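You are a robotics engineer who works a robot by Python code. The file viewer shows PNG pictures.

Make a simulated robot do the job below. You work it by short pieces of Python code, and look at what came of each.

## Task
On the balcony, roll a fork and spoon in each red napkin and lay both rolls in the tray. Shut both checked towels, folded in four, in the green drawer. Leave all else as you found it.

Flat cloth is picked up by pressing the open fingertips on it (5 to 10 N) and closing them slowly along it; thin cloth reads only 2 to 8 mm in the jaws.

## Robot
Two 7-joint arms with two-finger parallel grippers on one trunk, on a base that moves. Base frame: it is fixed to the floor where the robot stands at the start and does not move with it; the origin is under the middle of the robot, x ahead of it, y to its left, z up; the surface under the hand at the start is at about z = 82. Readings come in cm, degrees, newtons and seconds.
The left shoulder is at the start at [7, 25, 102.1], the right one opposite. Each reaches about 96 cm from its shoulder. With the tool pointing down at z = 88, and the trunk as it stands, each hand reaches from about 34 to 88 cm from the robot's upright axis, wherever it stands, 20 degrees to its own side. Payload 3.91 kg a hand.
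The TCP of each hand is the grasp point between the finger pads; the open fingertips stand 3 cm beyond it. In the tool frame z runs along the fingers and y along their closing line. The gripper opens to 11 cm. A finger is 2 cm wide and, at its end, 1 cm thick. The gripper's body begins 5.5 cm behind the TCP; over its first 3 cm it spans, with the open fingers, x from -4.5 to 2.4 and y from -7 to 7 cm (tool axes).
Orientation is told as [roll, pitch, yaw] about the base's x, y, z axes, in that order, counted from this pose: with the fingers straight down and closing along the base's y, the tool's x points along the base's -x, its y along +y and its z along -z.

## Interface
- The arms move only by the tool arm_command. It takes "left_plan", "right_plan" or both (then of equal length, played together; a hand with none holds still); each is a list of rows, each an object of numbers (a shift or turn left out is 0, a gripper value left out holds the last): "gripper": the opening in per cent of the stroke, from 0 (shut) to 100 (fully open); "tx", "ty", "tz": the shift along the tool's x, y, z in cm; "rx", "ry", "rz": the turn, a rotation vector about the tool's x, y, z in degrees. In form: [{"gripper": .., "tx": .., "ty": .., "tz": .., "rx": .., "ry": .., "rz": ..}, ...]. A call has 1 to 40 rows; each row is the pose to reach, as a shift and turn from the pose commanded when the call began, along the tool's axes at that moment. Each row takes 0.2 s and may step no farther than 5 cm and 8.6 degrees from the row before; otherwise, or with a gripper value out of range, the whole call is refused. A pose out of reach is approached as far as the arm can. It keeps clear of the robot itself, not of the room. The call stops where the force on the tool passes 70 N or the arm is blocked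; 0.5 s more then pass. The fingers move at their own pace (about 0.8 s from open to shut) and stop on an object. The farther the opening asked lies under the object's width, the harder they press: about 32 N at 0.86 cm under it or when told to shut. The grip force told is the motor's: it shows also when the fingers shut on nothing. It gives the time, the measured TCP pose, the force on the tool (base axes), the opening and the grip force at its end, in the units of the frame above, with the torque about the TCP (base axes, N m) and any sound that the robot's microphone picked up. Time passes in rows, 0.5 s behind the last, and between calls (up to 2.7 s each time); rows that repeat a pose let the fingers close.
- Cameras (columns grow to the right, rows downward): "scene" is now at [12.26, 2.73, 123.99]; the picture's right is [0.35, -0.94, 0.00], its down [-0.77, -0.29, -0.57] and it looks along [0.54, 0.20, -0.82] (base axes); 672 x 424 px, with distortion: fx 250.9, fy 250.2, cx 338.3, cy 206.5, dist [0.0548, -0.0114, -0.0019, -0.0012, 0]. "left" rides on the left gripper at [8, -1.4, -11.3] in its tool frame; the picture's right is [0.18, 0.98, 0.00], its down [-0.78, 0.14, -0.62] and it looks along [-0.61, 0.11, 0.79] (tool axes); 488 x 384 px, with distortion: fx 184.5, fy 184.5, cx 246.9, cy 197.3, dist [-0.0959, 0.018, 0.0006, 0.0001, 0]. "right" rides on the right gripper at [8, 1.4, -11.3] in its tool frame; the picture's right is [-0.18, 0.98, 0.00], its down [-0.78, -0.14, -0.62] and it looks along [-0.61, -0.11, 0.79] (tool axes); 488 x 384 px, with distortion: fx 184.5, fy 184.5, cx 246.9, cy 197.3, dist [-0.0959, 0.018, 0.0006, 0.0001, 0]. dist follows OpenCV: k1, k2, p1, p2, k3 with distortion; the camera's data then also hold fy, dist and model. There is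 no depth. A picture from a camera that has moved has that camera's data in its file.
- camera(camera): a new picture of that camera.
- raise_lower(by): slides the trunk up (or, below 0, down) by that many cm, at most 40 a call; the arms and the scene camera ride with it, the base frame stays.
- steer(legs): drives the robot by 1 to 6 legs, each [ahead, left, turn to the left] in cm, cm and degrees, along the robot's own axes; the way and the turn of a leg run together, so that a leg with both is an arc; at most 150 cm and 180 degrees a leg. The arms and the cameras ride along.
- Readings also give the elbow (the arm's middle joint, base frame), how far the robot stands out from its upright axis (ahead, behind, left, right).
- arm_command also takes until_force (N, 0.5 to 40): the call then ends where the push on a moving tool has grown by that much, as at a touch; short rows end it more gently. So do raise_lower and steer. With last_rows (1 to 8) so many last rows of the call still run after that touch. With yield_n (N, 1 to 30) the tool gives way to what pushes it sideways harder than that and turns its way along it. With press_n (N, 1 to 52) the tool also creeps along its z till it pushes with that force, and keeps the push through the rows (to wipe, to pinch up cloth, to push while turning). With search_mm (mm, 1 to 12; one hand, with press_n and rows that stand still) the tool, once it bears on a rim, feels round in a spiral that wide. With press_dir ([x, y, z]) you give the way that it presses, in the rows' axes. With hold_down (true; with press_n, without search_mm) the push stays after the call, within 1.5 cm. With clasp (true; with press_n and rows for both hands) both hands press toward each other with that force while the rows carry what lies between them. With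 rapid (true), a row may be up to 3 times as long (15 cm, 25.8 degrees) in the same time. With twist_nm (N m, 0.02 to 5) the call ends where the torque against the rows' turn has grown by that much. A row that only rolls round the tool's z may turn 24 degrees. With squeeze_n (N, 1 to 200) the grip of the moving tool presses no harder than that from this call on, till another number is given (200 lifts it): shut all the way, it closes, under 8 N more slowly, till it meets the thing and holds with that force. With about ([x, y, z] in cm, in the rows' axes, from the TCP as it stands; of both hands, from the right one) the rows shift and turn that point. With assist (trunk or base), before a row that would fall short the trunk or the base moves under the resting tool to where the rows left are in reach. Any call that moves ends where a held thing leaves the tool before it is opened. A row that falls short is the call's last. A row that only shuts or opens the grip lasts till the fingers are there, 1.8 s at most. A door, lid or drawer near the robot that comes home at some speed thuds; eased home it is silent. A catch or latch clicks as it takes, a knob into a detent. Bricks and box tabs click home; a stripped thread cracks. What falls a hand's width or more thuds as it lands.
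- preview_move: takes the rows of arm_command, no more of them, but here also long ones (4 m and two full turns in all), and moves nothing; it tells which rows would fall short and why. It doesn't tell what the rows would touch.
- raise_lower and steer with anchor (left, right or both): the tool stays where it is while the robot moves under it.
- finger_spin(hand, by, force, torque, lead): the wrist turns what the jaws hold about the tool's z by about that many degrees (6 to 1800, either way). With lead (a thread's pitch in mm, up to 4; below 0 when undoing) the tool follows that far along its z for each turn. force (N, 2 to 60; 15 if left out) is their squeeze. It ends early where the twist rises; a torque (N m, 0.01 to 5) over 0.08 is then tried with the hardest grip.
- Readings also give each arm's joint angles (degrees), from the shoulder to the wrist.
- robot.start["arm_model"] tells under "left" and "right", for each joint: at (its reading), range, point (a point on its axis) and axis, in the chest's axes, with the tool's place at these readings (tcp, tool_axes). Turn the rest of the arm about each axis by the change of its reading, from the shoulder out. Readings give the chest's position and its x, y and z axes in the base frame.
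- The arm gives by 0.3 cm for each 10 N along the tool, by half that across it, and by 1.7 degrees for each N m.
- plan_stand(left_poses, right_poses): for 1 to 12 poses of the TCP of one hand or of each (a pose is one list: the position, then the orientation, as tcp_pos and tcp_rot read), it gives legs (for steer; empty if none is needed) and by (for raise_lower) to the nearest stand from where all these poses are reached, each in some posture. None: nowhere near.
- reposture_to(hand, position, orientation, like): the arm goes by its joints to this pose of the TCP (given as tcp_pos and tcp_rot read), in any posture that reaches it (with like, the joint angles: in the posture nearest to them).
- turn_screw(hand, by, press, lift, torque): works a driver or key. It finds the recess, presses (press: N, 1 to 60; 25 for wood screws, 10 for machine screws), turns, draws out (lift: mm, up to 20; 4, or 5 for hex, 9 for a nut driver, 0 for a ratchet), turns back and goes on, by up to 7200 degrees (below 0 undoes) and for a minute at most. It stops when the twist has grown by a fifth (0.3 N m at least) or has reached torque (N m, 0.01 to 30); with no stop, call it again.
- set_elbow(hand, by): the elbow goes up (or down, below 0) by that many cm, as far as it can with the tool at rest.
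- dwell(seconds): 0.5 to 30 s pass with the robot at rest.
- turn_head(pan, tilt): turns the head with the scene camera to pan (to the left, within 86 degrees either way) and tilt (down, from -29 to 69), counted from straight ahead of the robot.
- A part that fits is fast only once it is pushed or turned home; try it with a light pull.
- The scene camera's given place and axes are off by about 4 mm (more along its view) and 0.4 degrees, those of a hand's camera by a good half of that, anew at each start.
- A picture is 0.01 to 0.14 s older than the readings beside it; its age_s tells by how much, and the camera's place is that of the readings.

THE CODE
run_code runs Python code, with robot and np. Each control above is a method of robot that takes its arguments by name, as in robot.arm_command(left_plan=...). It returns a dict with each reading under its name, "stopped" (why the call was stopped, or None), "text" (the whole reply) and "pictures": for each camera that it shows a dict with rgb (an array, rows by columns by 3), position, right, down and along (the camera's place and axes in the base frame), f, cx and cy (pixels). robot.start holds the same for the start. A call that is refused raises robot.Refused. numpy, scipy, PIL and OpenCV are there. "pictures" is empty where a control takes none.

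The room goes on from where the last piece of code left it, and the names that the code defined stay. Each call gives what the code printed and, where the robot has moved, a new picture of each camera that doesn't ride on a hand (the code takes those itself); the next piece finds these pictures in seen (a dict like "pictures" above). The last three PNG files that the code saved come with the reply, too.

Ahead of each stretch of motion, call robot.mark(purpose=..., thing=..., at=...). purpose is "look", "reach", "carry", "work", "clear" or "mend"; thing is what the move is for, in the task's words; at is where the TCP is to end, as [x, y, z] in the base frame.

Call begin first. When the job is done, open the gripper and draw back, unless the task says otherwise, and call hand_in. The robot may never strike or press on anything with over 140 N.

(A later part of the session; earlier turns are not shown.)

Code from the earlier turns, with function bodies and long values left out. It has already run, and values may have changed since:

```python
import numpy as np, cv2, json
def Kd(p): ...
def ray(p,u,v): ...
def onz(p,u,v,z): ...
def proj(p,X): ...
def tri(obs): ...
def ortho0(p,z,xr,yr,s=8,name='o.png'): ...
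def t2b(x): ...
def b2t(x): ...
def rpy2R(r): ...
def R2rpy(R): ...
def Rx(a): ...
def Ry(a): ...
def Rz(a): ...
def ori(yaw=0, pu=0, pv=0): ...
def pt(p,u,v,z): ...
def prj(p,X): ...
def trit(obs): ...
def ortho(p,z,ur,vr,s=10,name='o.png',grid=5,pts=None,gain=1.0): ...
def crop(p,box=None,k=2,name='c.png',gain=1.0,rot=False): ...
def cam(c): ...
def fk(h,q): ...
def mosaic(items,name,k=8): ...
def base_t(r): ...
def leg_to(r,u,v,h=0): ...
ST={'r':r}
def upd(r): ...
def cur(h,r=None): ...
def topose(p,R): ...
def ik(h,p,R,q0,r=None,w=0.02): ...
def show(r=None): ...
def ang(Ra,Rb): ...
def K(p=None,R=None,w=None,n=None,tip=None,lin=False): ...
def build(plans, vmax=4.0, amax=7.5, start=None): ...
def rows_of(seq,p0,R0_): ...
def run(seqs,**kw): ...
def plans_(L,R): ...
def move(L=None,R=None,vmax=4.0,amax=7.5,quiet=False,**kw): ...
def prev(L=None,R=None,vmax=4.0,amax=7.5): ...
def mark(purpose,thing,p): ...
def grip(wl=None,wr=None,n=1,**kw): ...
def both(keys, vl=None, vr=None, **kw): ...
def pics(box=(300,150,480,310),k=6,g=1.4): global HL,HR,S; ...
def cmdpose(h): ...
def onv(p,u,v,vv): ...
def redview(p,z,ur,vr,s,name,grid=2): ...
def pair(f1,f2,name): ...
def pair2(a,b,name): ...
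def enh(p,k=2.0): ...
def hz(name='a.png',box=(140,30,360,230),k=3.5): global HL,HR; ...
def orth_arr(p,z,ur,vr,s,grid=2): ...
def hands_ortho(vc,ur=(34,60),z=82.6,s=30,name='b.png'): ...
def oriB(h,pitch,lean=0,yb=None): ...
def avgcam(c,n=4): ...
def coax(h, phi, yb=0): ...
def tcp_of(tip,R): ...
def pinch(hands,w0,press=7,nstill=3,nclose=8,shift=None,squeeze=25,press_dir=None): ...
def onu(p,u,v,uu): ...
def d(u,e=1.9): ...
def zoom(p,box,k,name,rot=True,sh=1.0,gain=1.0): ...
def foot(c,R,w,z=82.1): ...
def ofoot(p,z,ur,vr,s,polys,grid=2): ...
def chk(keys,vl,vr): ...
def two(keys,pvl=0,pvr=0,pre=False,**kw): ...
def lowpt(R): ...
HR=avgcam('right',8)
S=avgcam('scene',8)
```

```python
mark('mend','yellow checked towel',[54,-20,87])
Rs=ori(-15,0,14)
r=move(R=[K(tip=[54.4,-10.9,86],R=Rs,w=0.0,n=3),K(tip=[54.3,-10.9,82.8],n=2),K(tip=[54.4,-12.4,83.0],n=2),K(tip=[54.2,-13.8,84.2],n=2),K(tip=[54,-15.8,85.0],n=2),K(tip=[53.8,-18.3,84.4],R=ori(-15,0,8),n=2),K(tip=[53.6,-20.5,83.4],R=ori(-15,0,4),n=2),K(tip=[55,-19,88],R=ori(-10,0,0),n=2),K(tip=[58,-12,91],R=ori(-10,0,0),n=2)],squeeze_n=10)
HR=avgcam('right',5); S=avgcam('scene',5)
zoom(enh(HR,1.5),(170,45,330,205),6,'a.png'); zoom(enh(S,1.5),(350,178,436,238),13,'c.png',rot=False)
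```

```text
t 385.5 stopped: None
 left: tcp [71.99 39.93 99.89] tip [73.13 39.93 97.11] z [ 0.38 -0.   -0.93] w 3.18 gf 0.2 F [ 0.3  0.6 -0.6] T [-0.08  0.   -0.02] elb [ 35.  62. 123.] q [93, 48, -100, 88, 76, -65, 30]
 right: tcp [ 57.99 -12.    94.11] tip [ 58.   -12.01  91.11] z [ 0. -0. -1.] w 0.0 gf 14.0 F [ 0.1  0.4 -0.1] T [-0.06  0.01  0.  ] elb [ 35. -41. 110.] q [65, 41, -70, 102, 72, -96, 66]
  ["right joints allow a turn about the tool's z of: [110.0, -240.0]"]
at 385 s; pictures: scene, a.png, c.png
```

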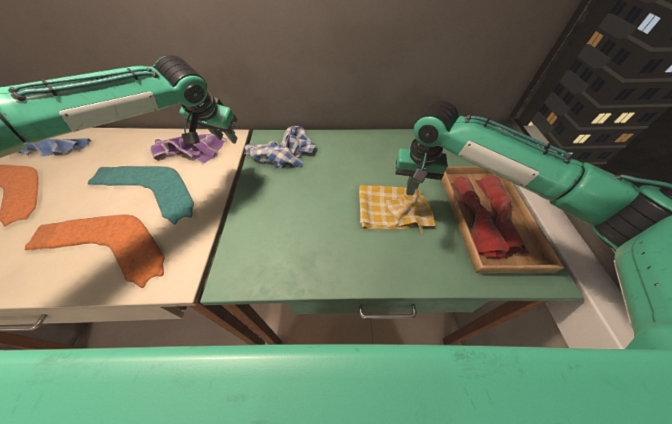

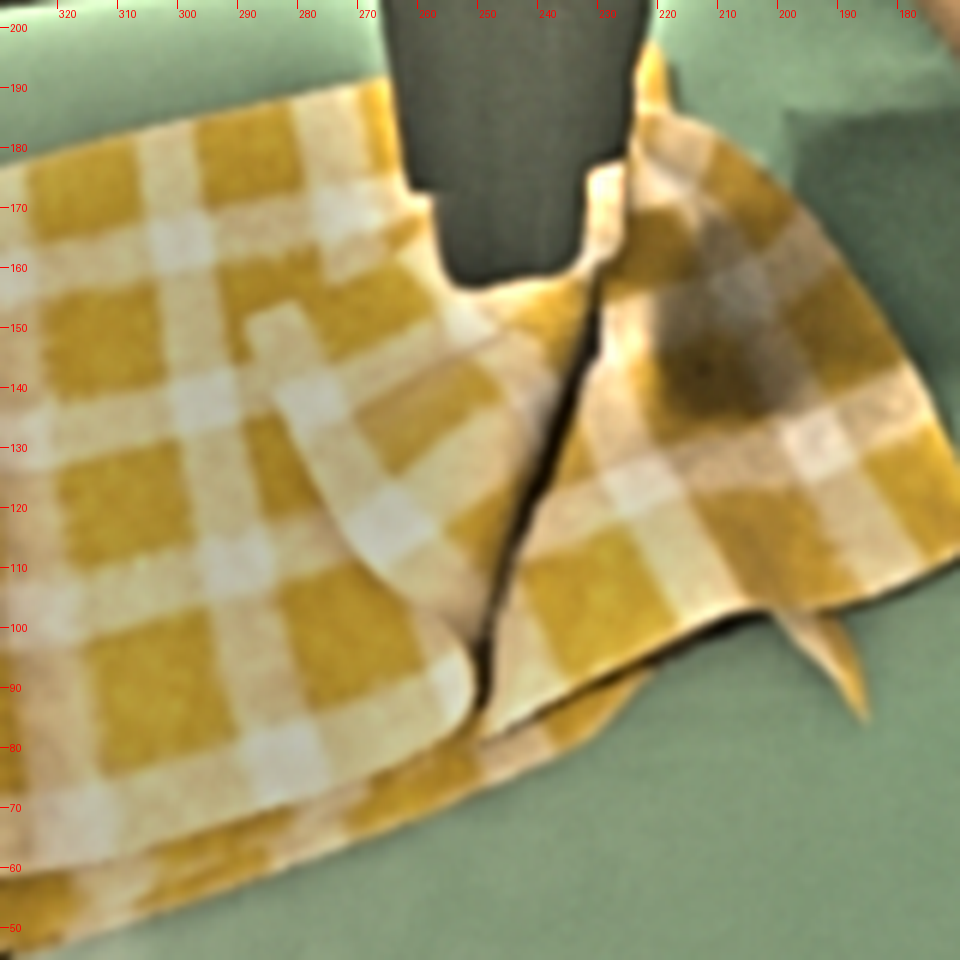

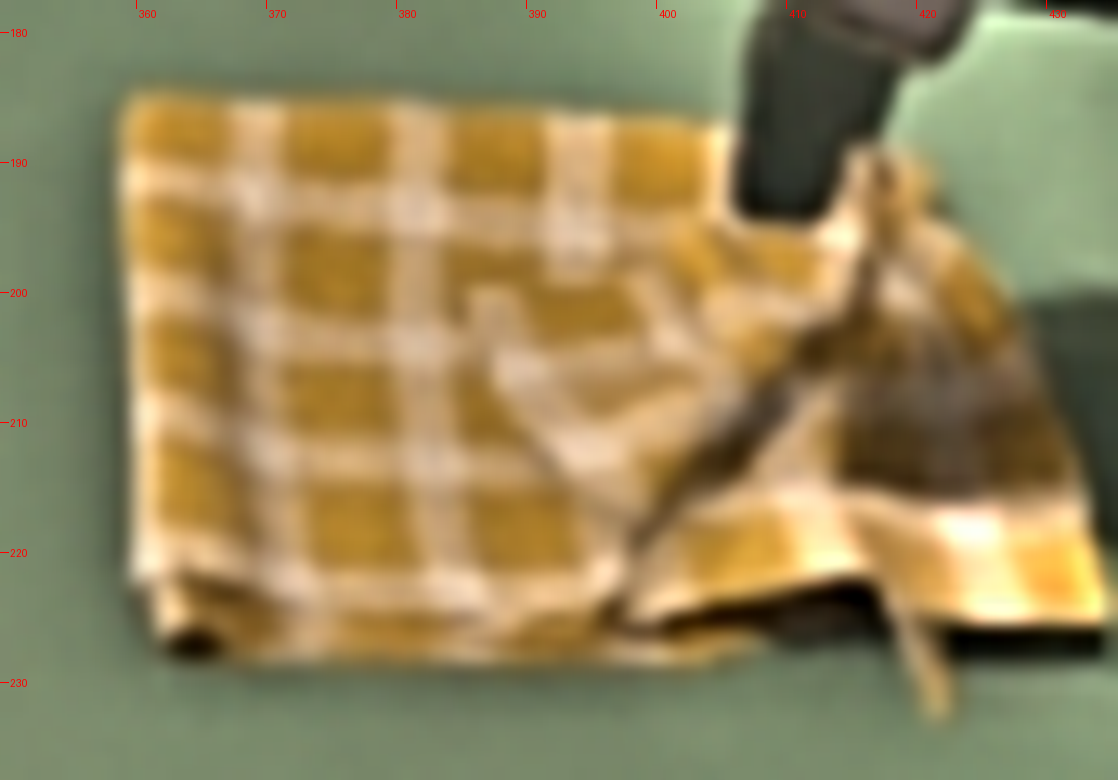

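```python
mark('mend','yellow checked towel',[53,-20,87])
Rs=Rz(-30)@ori(0,0,12); d=np.array([-0.51,-0.86,0]); s0=np.array([60.9,-5.4,0])
P_=lambda a,z: s0+d*a+[0,0,z]
r=move(R=[K(tip=P_(-0.3,85.5),R=Rs,n=3),K(tip=P_(0,82.45),n=2),K(tip=P_(2.5,82.55),n=2),K(tip=P_(5.5,83.1),n=2),K(tip=P_(9,84.3),n=2),K(tip=P_(12.5,84.6),n=2),K(tip=P_(16.5,83.7),R=Rz(-30)@ori(0,0,4),n=2),K(tip=[53.5,-19,88],R=ori(-20),n=2),K(tip=[58,-13,92.5],R=ori(-10,0,0),n=2)])
HR=avgcam('right',5); S=avgcam('scene',5)
zoom(enh(HR,1.5),(150,45,370,205),5,'a.png'); zoom(enh(S,1.5),(350,178,446,238),12,'c.png',rot=False)
```

```text
t 390.1 stopped: None
 left: tcp [72.05 40.02 99.82] tip [73.18 40.01 97.04] z [ 0.38 -0.   -0.93] w 3.18 gf 0.1 F [ 0.5  0.7 -0.9] T [-0.08  0.01 -0.03] elb [ 35.  62. 123.] q [93, 48, -100, 88, 76, -65, 30]
 right: tcp [ 58.05 -12.92  95.4 ] tip [ 58.04 -12.91  92.4 ] z [-0.  0. -1.] w 0.0 gf 14.3 F [ 0.2  0.1 -0.3] T [-0.03  0.01  0.  ] elb [ 35. -42. 111.] q [67, 43, -70, 102, 74, -97, 65]
  ["right joints allow a turn about the tool's z of: [110.0, -240.0]"]
at 390 s; pictures: scene, a.png, c.png
```

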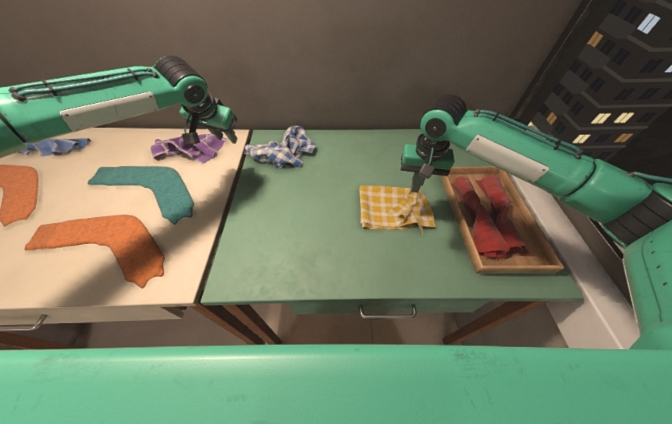

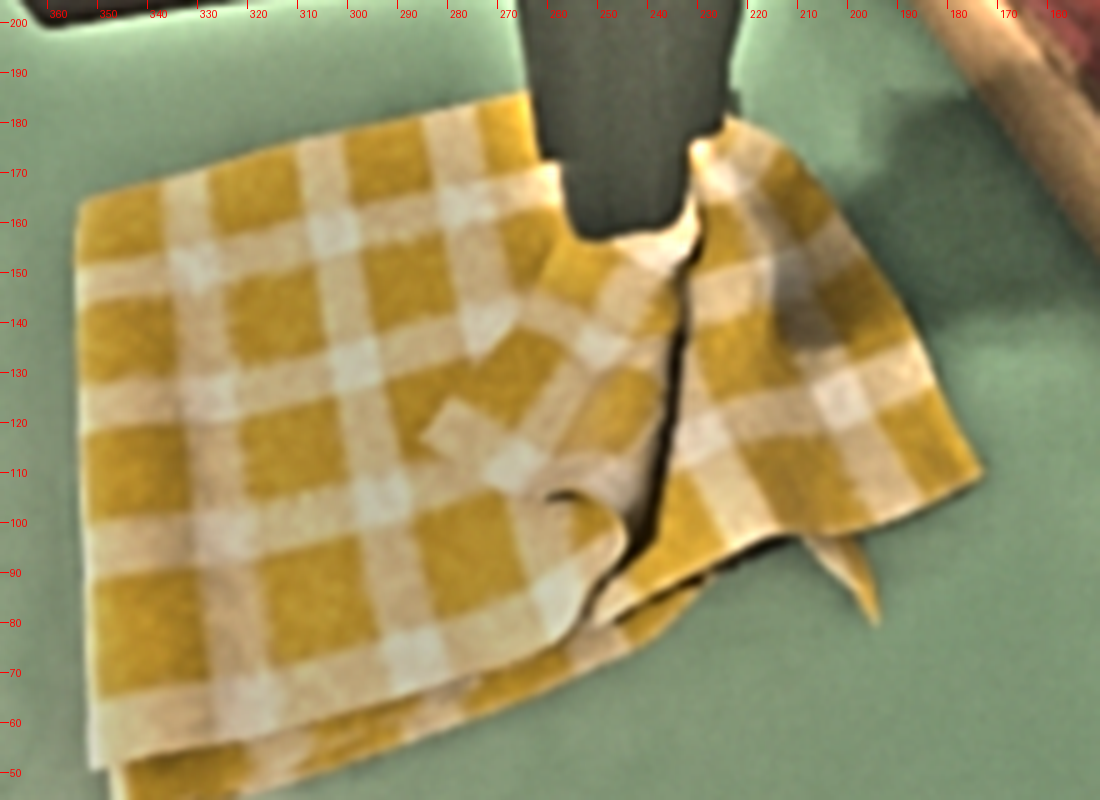

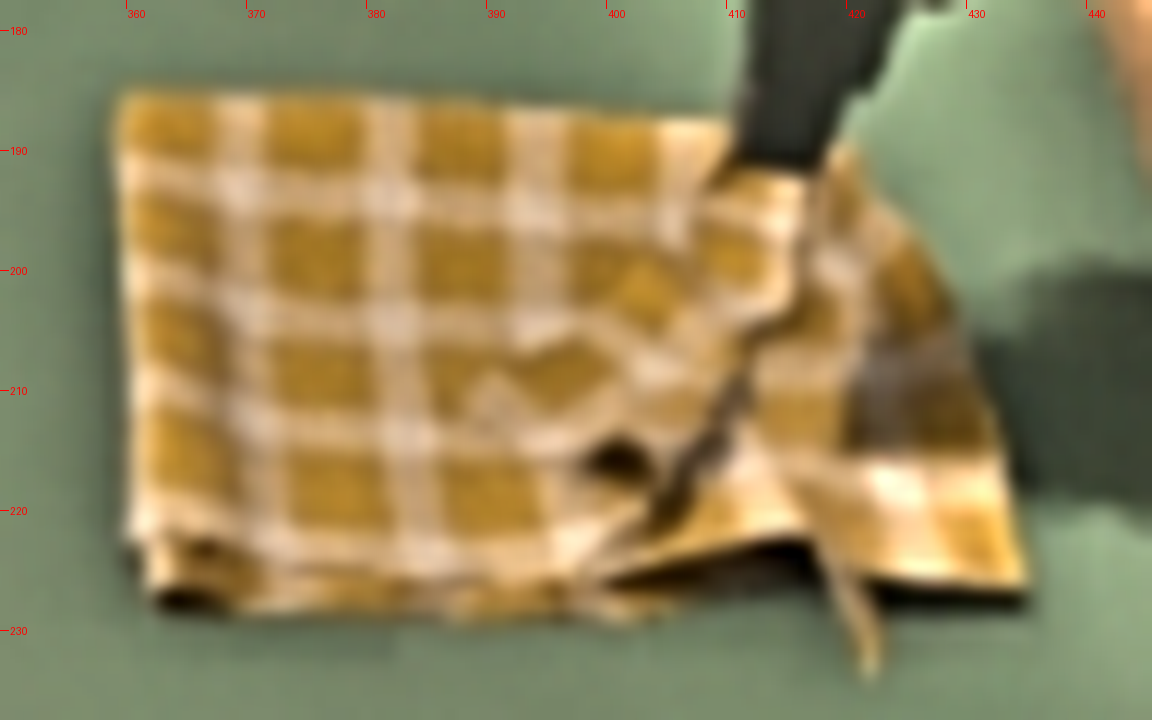

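```python
ortho(enh(HR,1.5),82.8,(48,70),(-24,4),40,'b.png',grid=2)
```

```text
at 390 s; pictures: b.png
```

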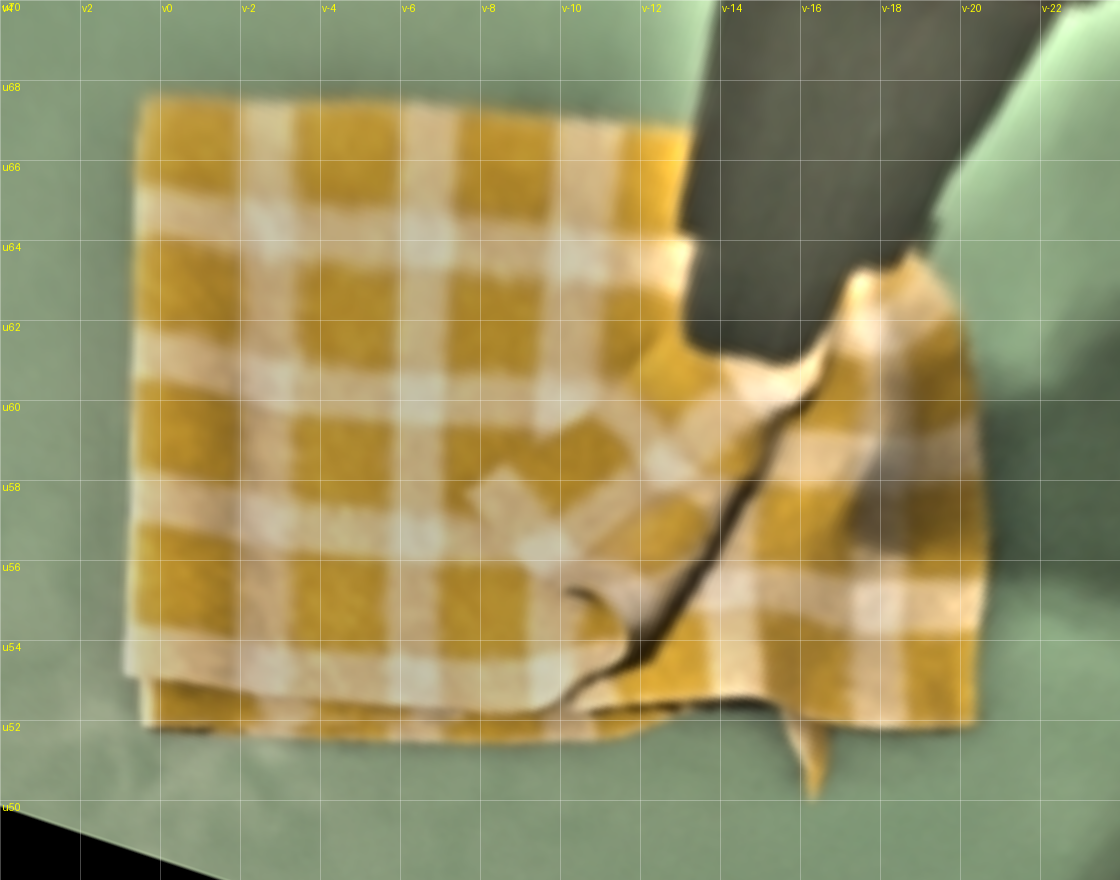

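```python
Rs=Rz(-12)@ori(0,0,16)
r=move(R=[K(tip=[56.6,-5.8,85.5],R=Rs,n=3),K(tip=[56.5,-6.0,82.4],n=2),K(tip=[56.2,-9.5,82.45],n=2),K(tip=[55.8,-12.2,82.8],n=2),K(tip=[55.3,-14.8,83.6],n=2),K(tip=[54.8,-17.5,83.7],n=2),K(tip=[54.4,-21,83.1],R=Rz(-12)@ori(0,0,6),n=2),K(tip=[55,-20,88],R=ori(-10),n=2),K(tip=[61,-11,93.5],R=ori(-10,-6,0),n=3)])
HR=avgcam('right',5); S=avgcam('scene',5)
ortho(enh(HR,1.5),82.8,(48,70),(-24,4),36,'b.png',grid=2); zoom(enh(S,1.5),(350,178,446,238),12,'c.png',rot=False)
```

```text
t 394.9 stopped: None
 left: tcp [71.97 39.92 99.9 ] tip [73.1  39.92 97.12] z [ 0.38 -0.   -0.93] w 3.18 gf 0.0 F [ 0.1  0.8 -0.7] T [-0.1  -0.01 -0.04] elb [ 35.  62. 123.] q [93, 48, -101, 88, 77, -64, 30]
 right: tcp [ 60.62 -11.    96.58] tip [ 60.94 -11.02  93.6 ] z [ 0.1  -0.01 -0.99] w 0.0 gf 14.3 F [0.1 0.3 0. ] T [-0.05  0.02 -0.01] elb [ 37. -41. 113.] q [72, 41, -76, 101, 72, -92, 67]
  ["right joints allow a turn about the tool's z of: [120.0, -240.0]"]
at 395 s; pictures: scene, b.png, c.png
```

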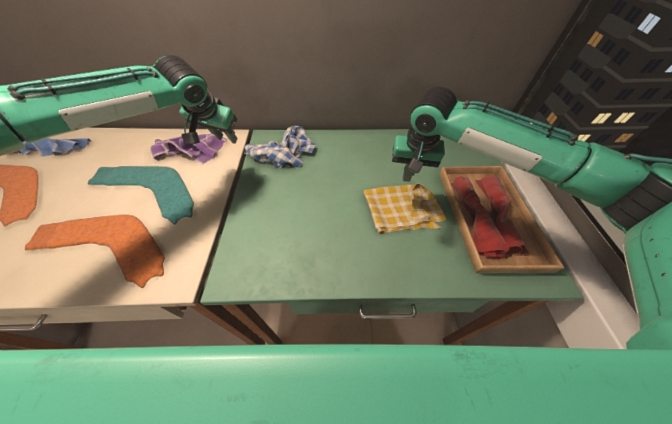

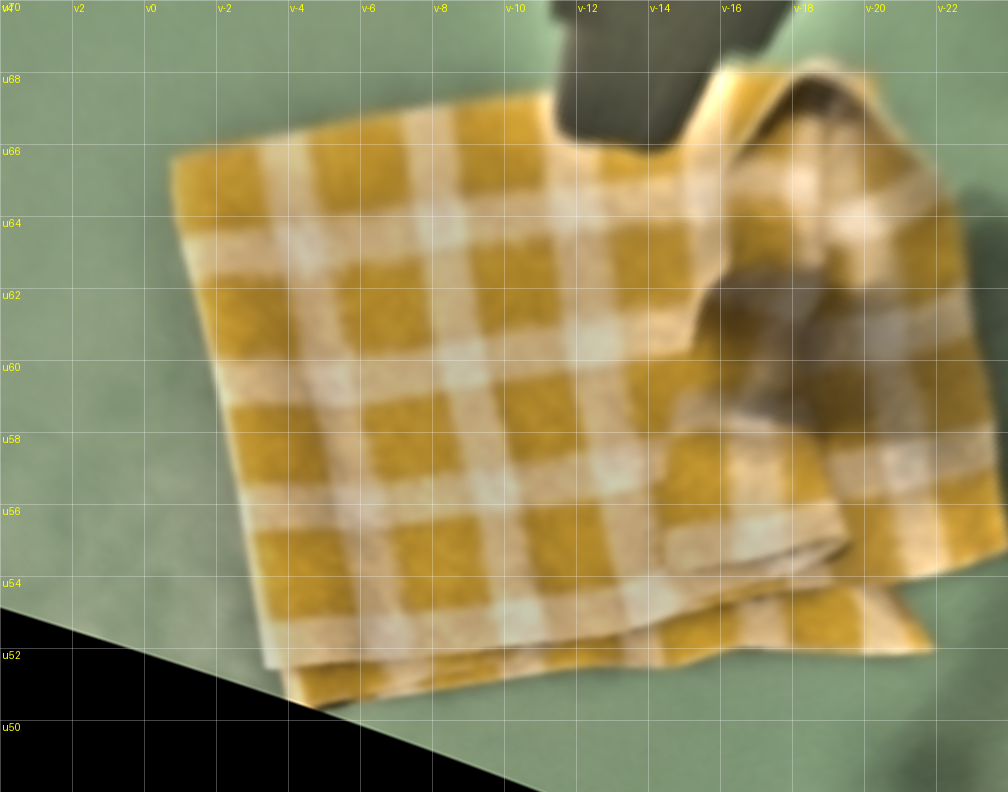

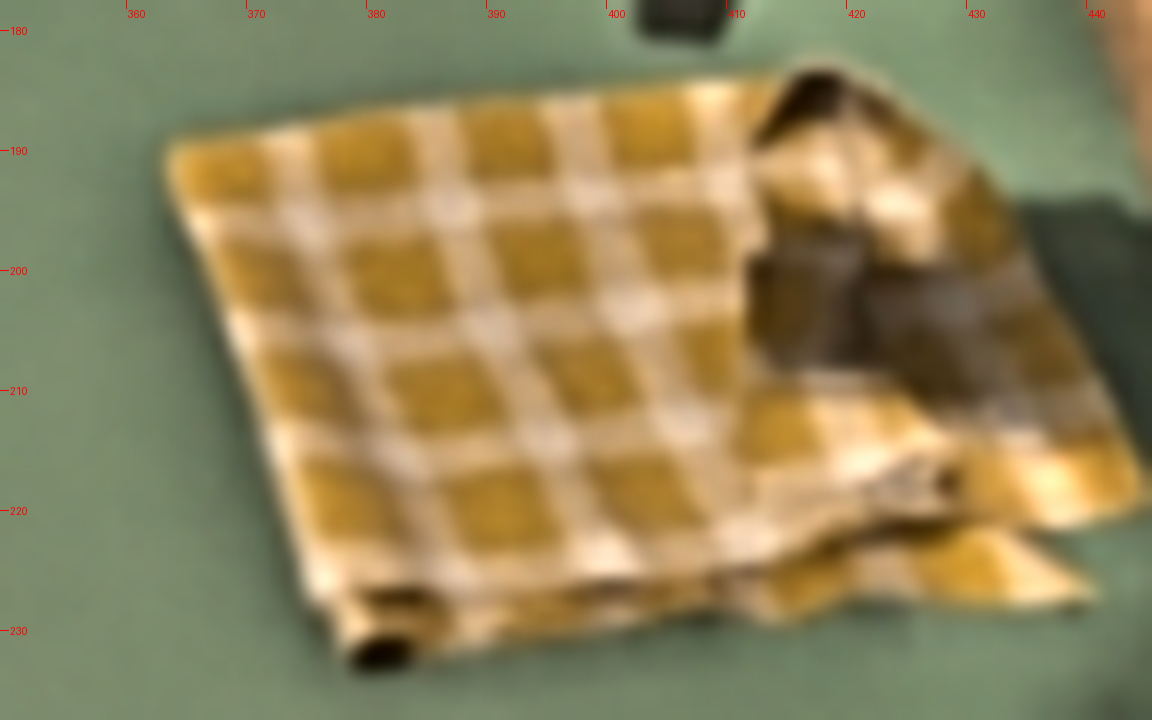

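```python
zoom(enh(HR,1.6),(160,40,290,185),7.5,'a.png')
for n,(v_,u_,sx,sy) in {'corner':(-14.5,54.2,412.5,219),'edge mid':(-15.3,61,411.8,200),'edge far':(-16.3,65.4,412.5,190),'peak':(-18.8,68.2,418,183),'inner corner':(-24,54.8,444.5,218.5),'tip':(-22,51.9,440.5,227.5)}.items():
    q=prj(HR,[u_,v_,82.8])[0]; print(n,q.round(1),*trit([(HR,*q),(S,sx+2.3,sy+3.0)]))
```

```text
corner [195.8  80.4] [ 54.19 -14.04  83.37] [0.31, 0.31]
edge mid [215.2 133.8] [ 60.37 -14.6   84.53] [0.19, 0.19]
edge far [222.1 161.4] [ 64.57 -15.62  84.31] [0.16, 0.16]
peak [215.5 179.4] [ 65.81 -17.08  86.27] [0.17, 0.17]
inner corner [134.6 116.1] [ 54.68 -23.44  83.13] [0.3, 0.3]
tip [131.5  87.5] [ 51.86 -21.75  82.62] [0.31, 0.31]
at 395 s; pictures: a.png
```

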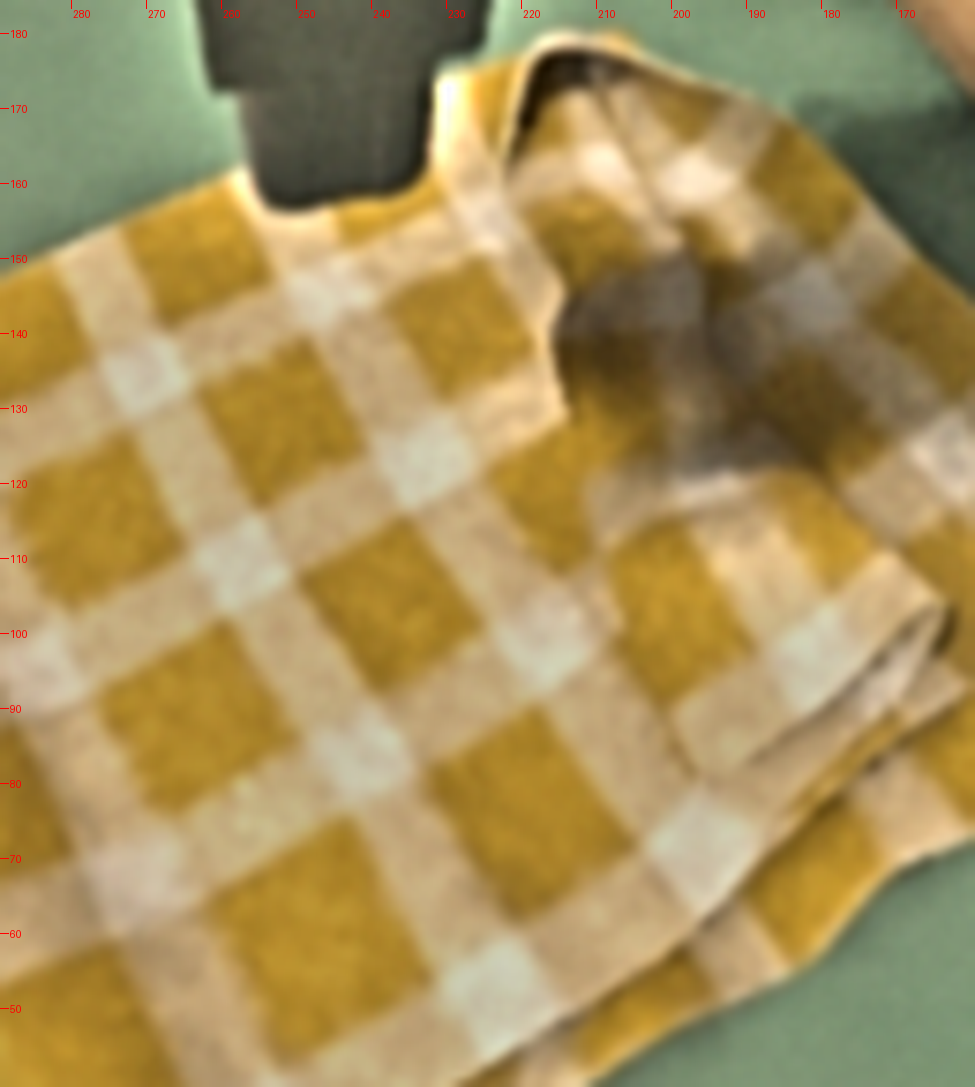

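```python
mark('mend','yellow checked towel',[60,-23,87])
Rs=Rz(8)@ori(0,0,16)
r=move(R=[K(tip=[58.9,-12.0,86],R=Rs,n=3),K(tip=[58.9,-12.4,83.05],n=2),K(tip=[59.0,-14.6,83.2],n=2),K(tip=[59.0,-16.5,84.4],n=2),K(tip=[59.0,-19,84.9],n=2),K(tip=[59.0,-21.5,84.3],n=2),K(tip=[59.0,-24,83.5],R=Rz(8)@ori(0,0,10),n=2),K(tip=[60,-22,88.5],R=ori(4,0,4),n=2),K(tip=[64,-11,94],R=ori(-5,-8,0),n=3)])
HR=avgcam('right',5); S=avgcam('scene',5)
ortho(enh(HR,1.5),82.8,(48,72),(-28,2),34,'b.png',grid=2); zoom(enh(S,1.5),(355,175,455,238),12,'c.png',rot=False)
```

```text
t 399.9 stopped: None
 left: tcp [71.99 39.92 99.88] tip [73.12 39.92 97.1 ] z [ 0.38 -0.   -0.93] w 3.18 gf 0.0 F [ 0.   0.5 -0.8] T [-0.07 -0.04 -0.02] elb [ 35.  62. 123.] q [93, 48, -101, 88, 77, -64, 30]
 right: tcp [ 63.58 -11.07  96.87] tip [ 64.01 -11.07  93.9 ] z [ 0.14  0.   -0.99] w 0.0 gf 14.2 F [-0.   0.2 -0.2] T [-0.01 -0.01  0.  ] elb [ 38. -40. 114.] q [75, 40, -79, 96, 72, -88, 60]
  ["right joints allow a turn about the tool's z of: [130.0, -230.0]"]
at 400 s; pictures: scene, b.png, c.png
```

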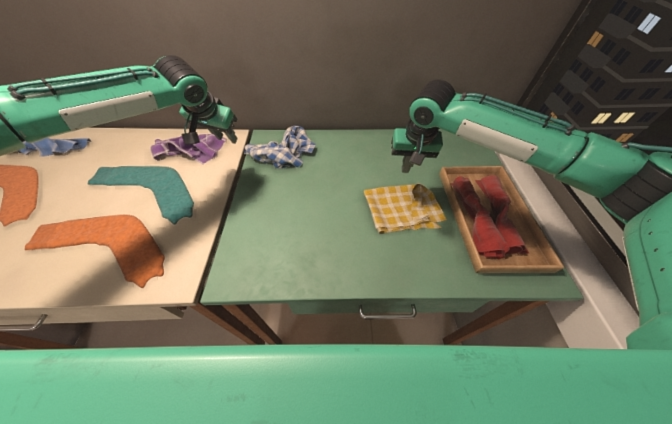

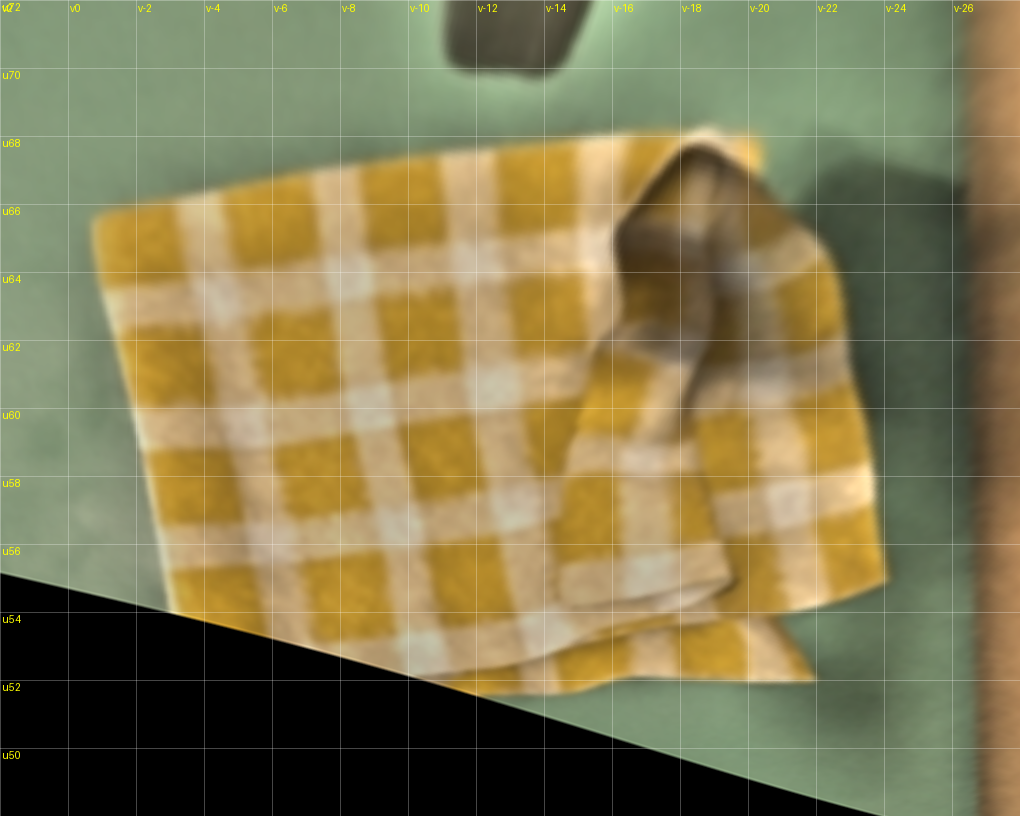

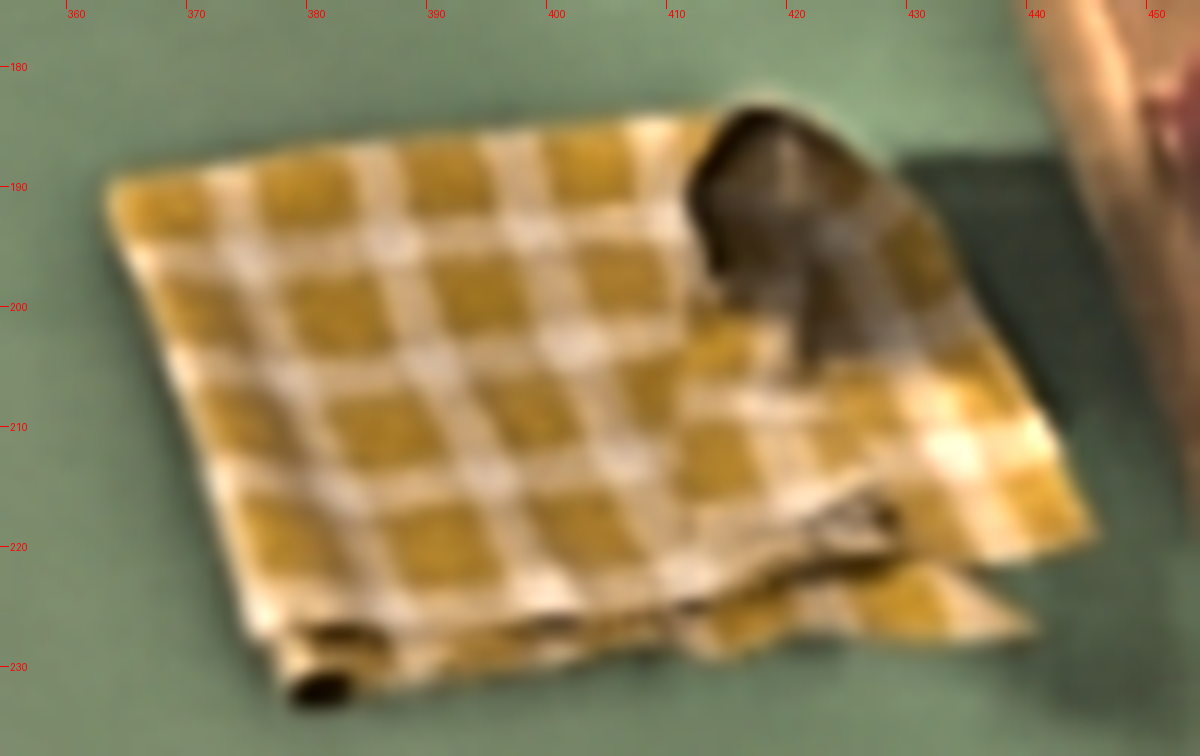

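```python
mark('reach','blue checked towel',[76,13,96])
R=[K(tip=[70,0,94.5],R=ori(15,-15),w=3.5,n=4),K(tip=[77,13,93],R=Rz(40)@ori(0,-24),n=5)]
prev(R=R); r=move(R=R,squeeze_n=200)
HL=avgcam('left',8); HR=avgcam('right',8); S=avgcam('scene',6)
zoom(HL,(115,100,275,210),9,'a.png'); zoom(HR,(130,60,400,230),5.5,'b.png')
```

```text
9 rows: every row is in reach
t 402.9 stopped: None
 left: tcp [72.01 40.04 99.83] tip [73.14 40.03 97.05] z [ 0.38 -0.   -0.93] w 3.18 gf 0.1 F [ 0.3  0.7 -1. ] T [-0.1  -0.02 -0.03] elb [ 35.  62. 123.] q [93, 48, -101, 88, 77, -65, 30]
 right: tcp [75.93 12.26 95.88] tip [76.86 13.06 93.14] z [ 0.31  0.27 -0.91] w 3.53 gf 0.0 F [-0.1  0.4 -0.3] T [-0.02 -0.01 -0.01] elb [ 45. -21. 114.] q [77, 10, -80, 64, 70, -67, 14]
  ["right joints allow a turn about the tool's z of: [190.0, -180.0]"]
at 403 s; pictures: scene, a.png, b.png
```

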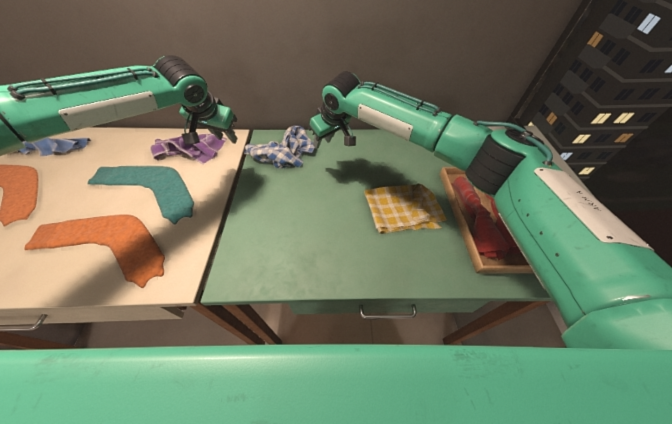

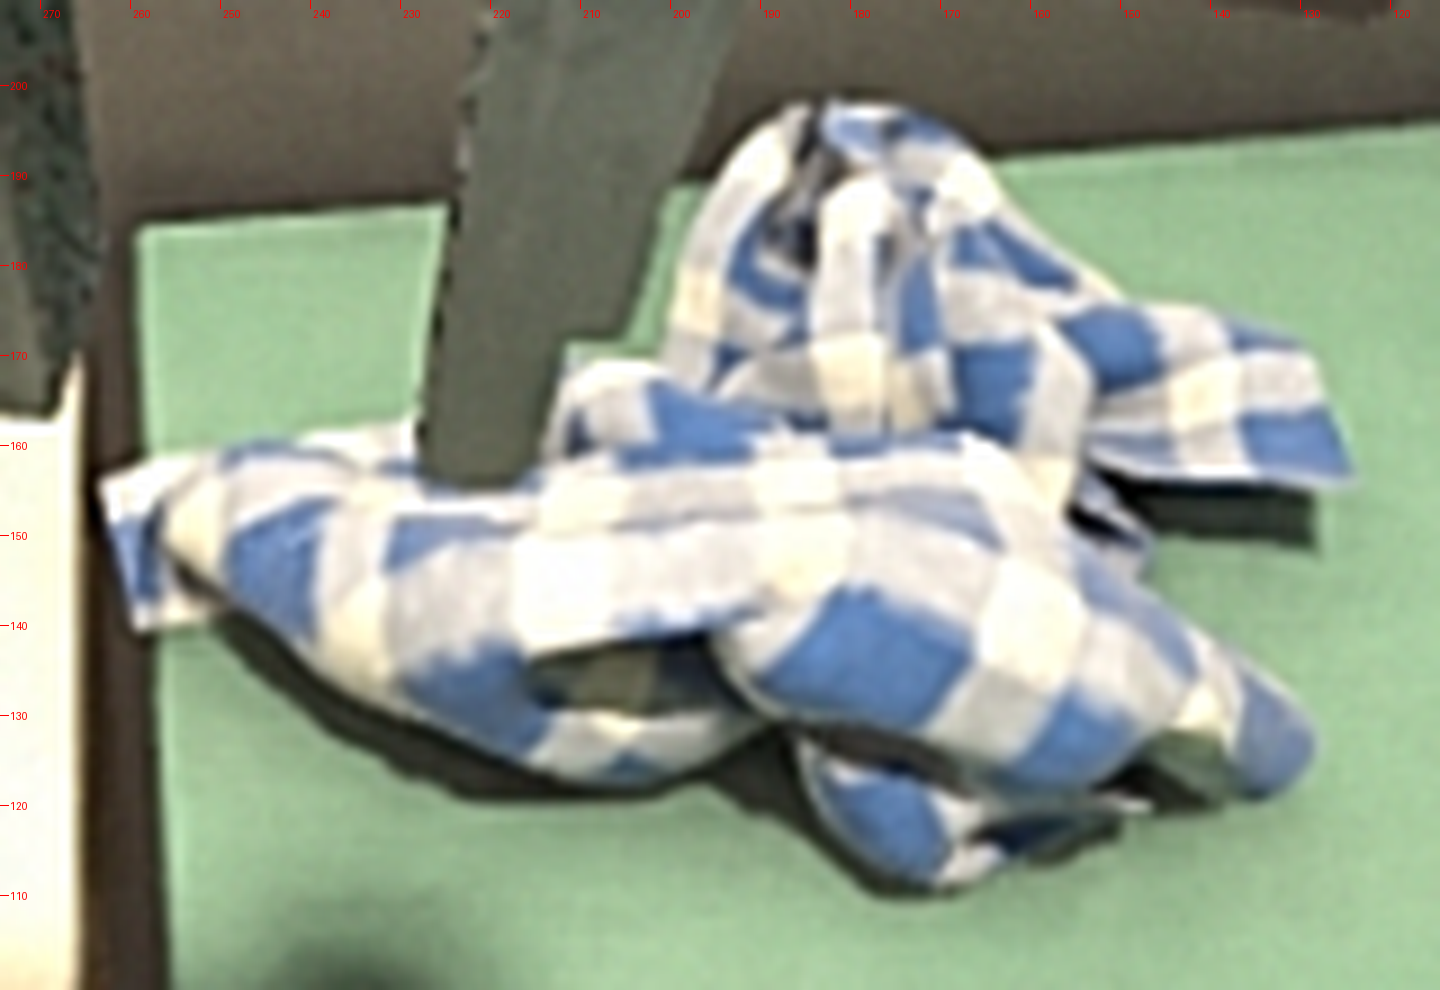

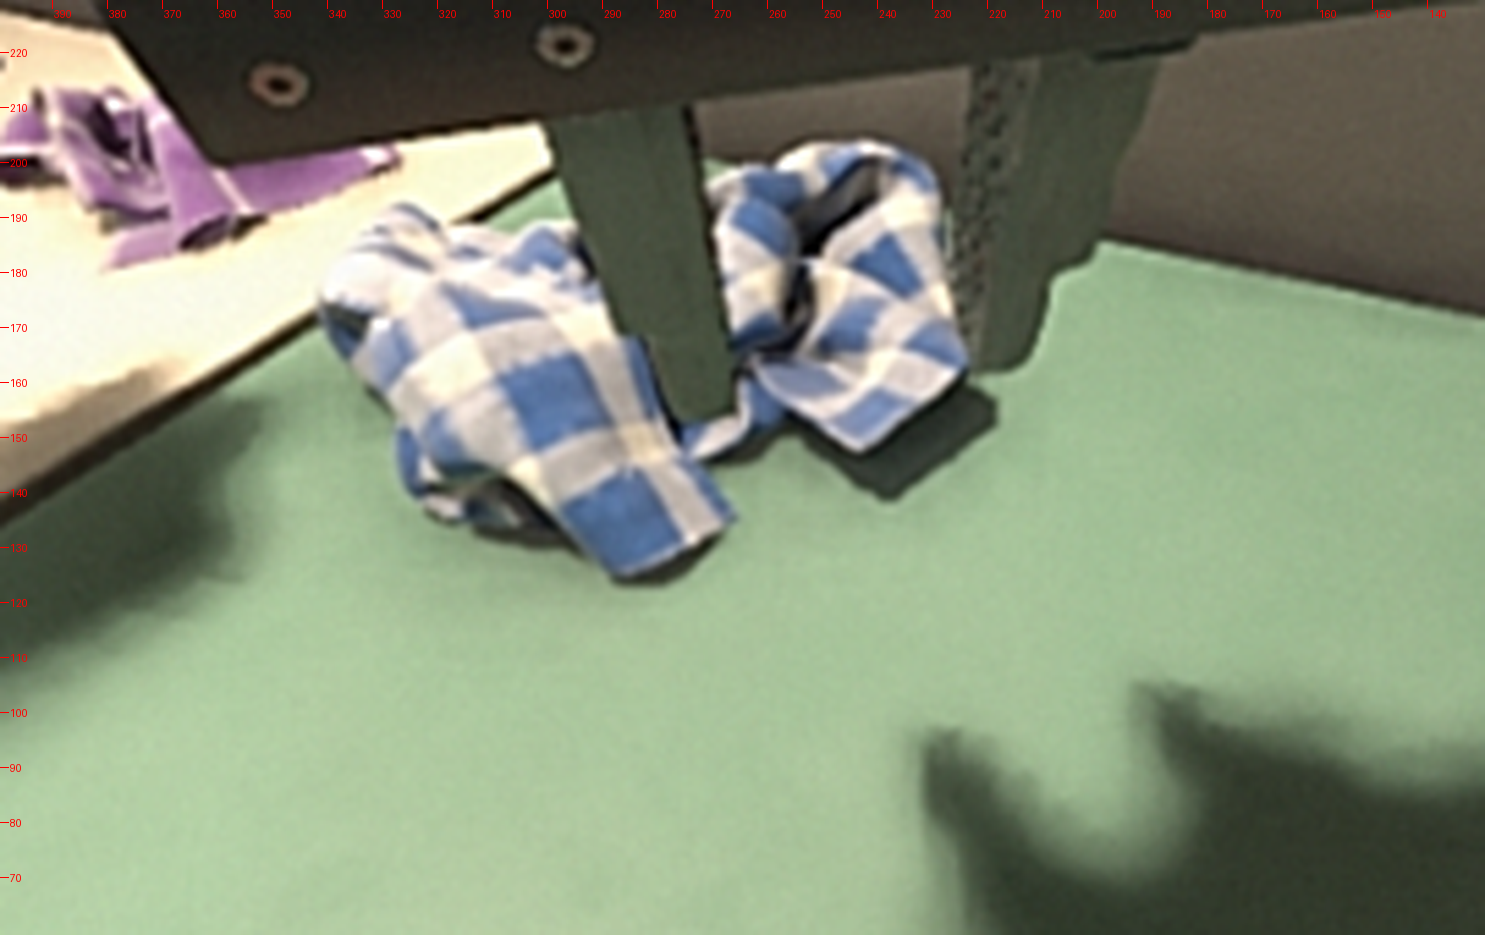

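```python
zoom(HR,(210,112,310,192),13,'b.png'); zoom(S,(240,120,325,175),16,'c.png',rot=False)
for n,o in {'P':[(HL,124,156),(HR,243,147.8)],'P back':[(HL,129,170),(HR,223.7,163)],'P left':[(HL,153.5,158.5),(HR,262,163)],'P cross':[(HL,141,166),(HR,244,164)],'Q':[(HL,128.5,128),(HR,266,135)],'Q fold':[(HL,135,120.5),(HR,286.5,125)],'Q cross':[(HL,160,141),(HR,316,162)],'Q cross2':[(HL,140.5,132),(HR,282,149)]}.items(): print(n,*trit(o))
```

```text
P [82.94 16.81 83.63] [0.05, 0.05]
P back [86.73 15.47 84.  ] [0.19, 0.19]
P left [84.88 21.68 83.29] [0.13, 0.13]
P cross [85.84 18.65 83.91] [0.07, 0.07]
Q [79.71 19.47 81.55] [0.93, 0.93]
Q fold [77.81 21.56 81.2 ] [0.21, 0.21]
Q cross [78.46 26.82 86.01] [0.06, 0.06]
Q cross2 [79.71 22.24 83.14] [0.97, 0.97]
at 403 s; pictures: b.png, c.png
```

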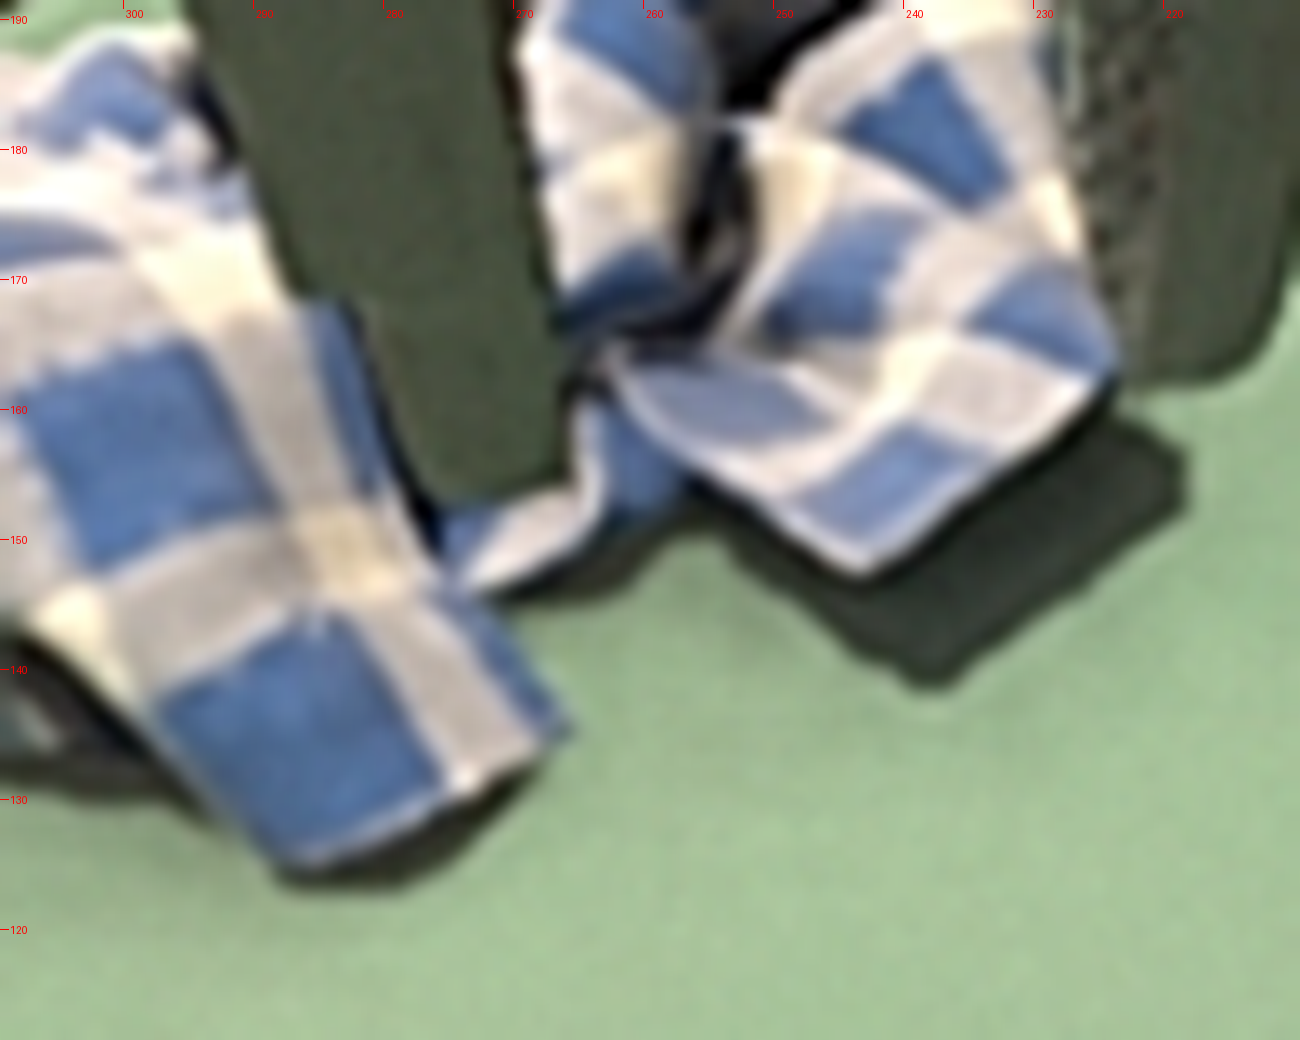

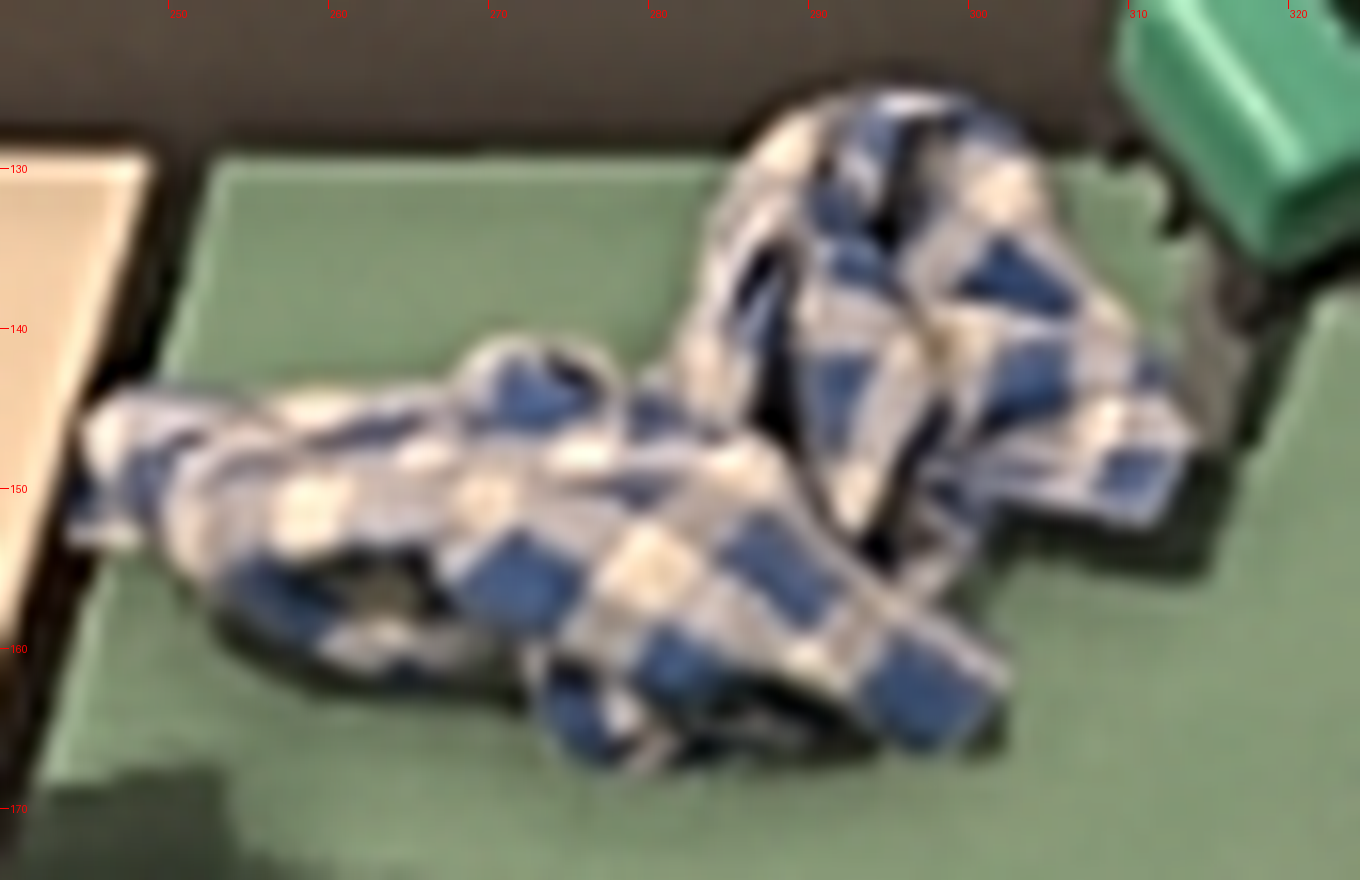

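```python
Pc=np.array([82.94,16.81,83.63]); dP=np.array([0.91,0.414,0])
Rg=Rz(24.5)@ori(90,-51)
mark('reach','blue checked towel',Pc+3.1*dP-3*Rg[:,2])
R=[K(tip=Pc-4.5*dP+[0,0,4],R=Rz(28)@ori(70,-44),w=3.0,n=6),K(tip=Pc-1.5*dP+[0,0,0.7],R=Rg,n=4)]
L=[K(tip=[66,41,100],R=ori(-50,-12,18),w=4.5,n=6),K(tip=[60,42,103],R=ori(-80,-3,38),n=4)]
q=np.array(ST['r']['right_joint angles'])
for k in R+[K(tip=Pc+3.1*dP+[0,0,.4],R=Rg)]:
    q,e,el=ik('right',tcp_of(k['tip'],k['R']),k['R'],q); print(q,e,el)
prev(L,R); r=move(L,R)
HR=avgcam('right',4); zoom(HR,(150,70,350,230),6,'b.png')
HL=avgcam('left',4); zoom(HL,(200,60,488,260),4,'a.png')
```

```text
[ 76.8  11.1 -97.7  68.7  48.1 -41.3 -20.2] 0.0 [ 45.4 -22.  112.8]
[  74.6    6.4 -102.9   60.3   34.8  -33.5  -25.1] 0.0 [ 45.3 -18.8 111.1]
[  74.    -1.7 -103.    43.4   46.6  -27.2  -37.5] 0.0 [ 45.1 -13.1 110.7]
14 rows: every row is in reach
t 406.2 stopped: None
 left: tcp [ 59.88  43.83 105.31] tip [ 60.01  41.99 102.94] z [ 0.04 -0.61 -0.79] w 4.38 gf 0.0 F [-0.7  1.1 -1.1] T [-0.21 -0.08  0.06] elb [ 24.  70. 121.] q [86, 67, -87, 93, 122, -71, -61]
 right: tcp [79.51 15.21 86.23] tip [81.62 16.19 84.34] z [ 0.7   0.33 -0.63] w 2.94 gf 0.1 F [-0.2 -0.4 -0.5] T [ 0.06 -0.08  0.03] elb [ 45. -19. 111.] q [74, 7, -100, 61, 34, -34, -27]
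  ["left joints allow a turn about the tool's z of: [110.0, -240.0]", "right joints allow a turn about the tool's z of: [220.0, -190.0]"]
at 406 s; pictures: scene, b.png, a.png
```

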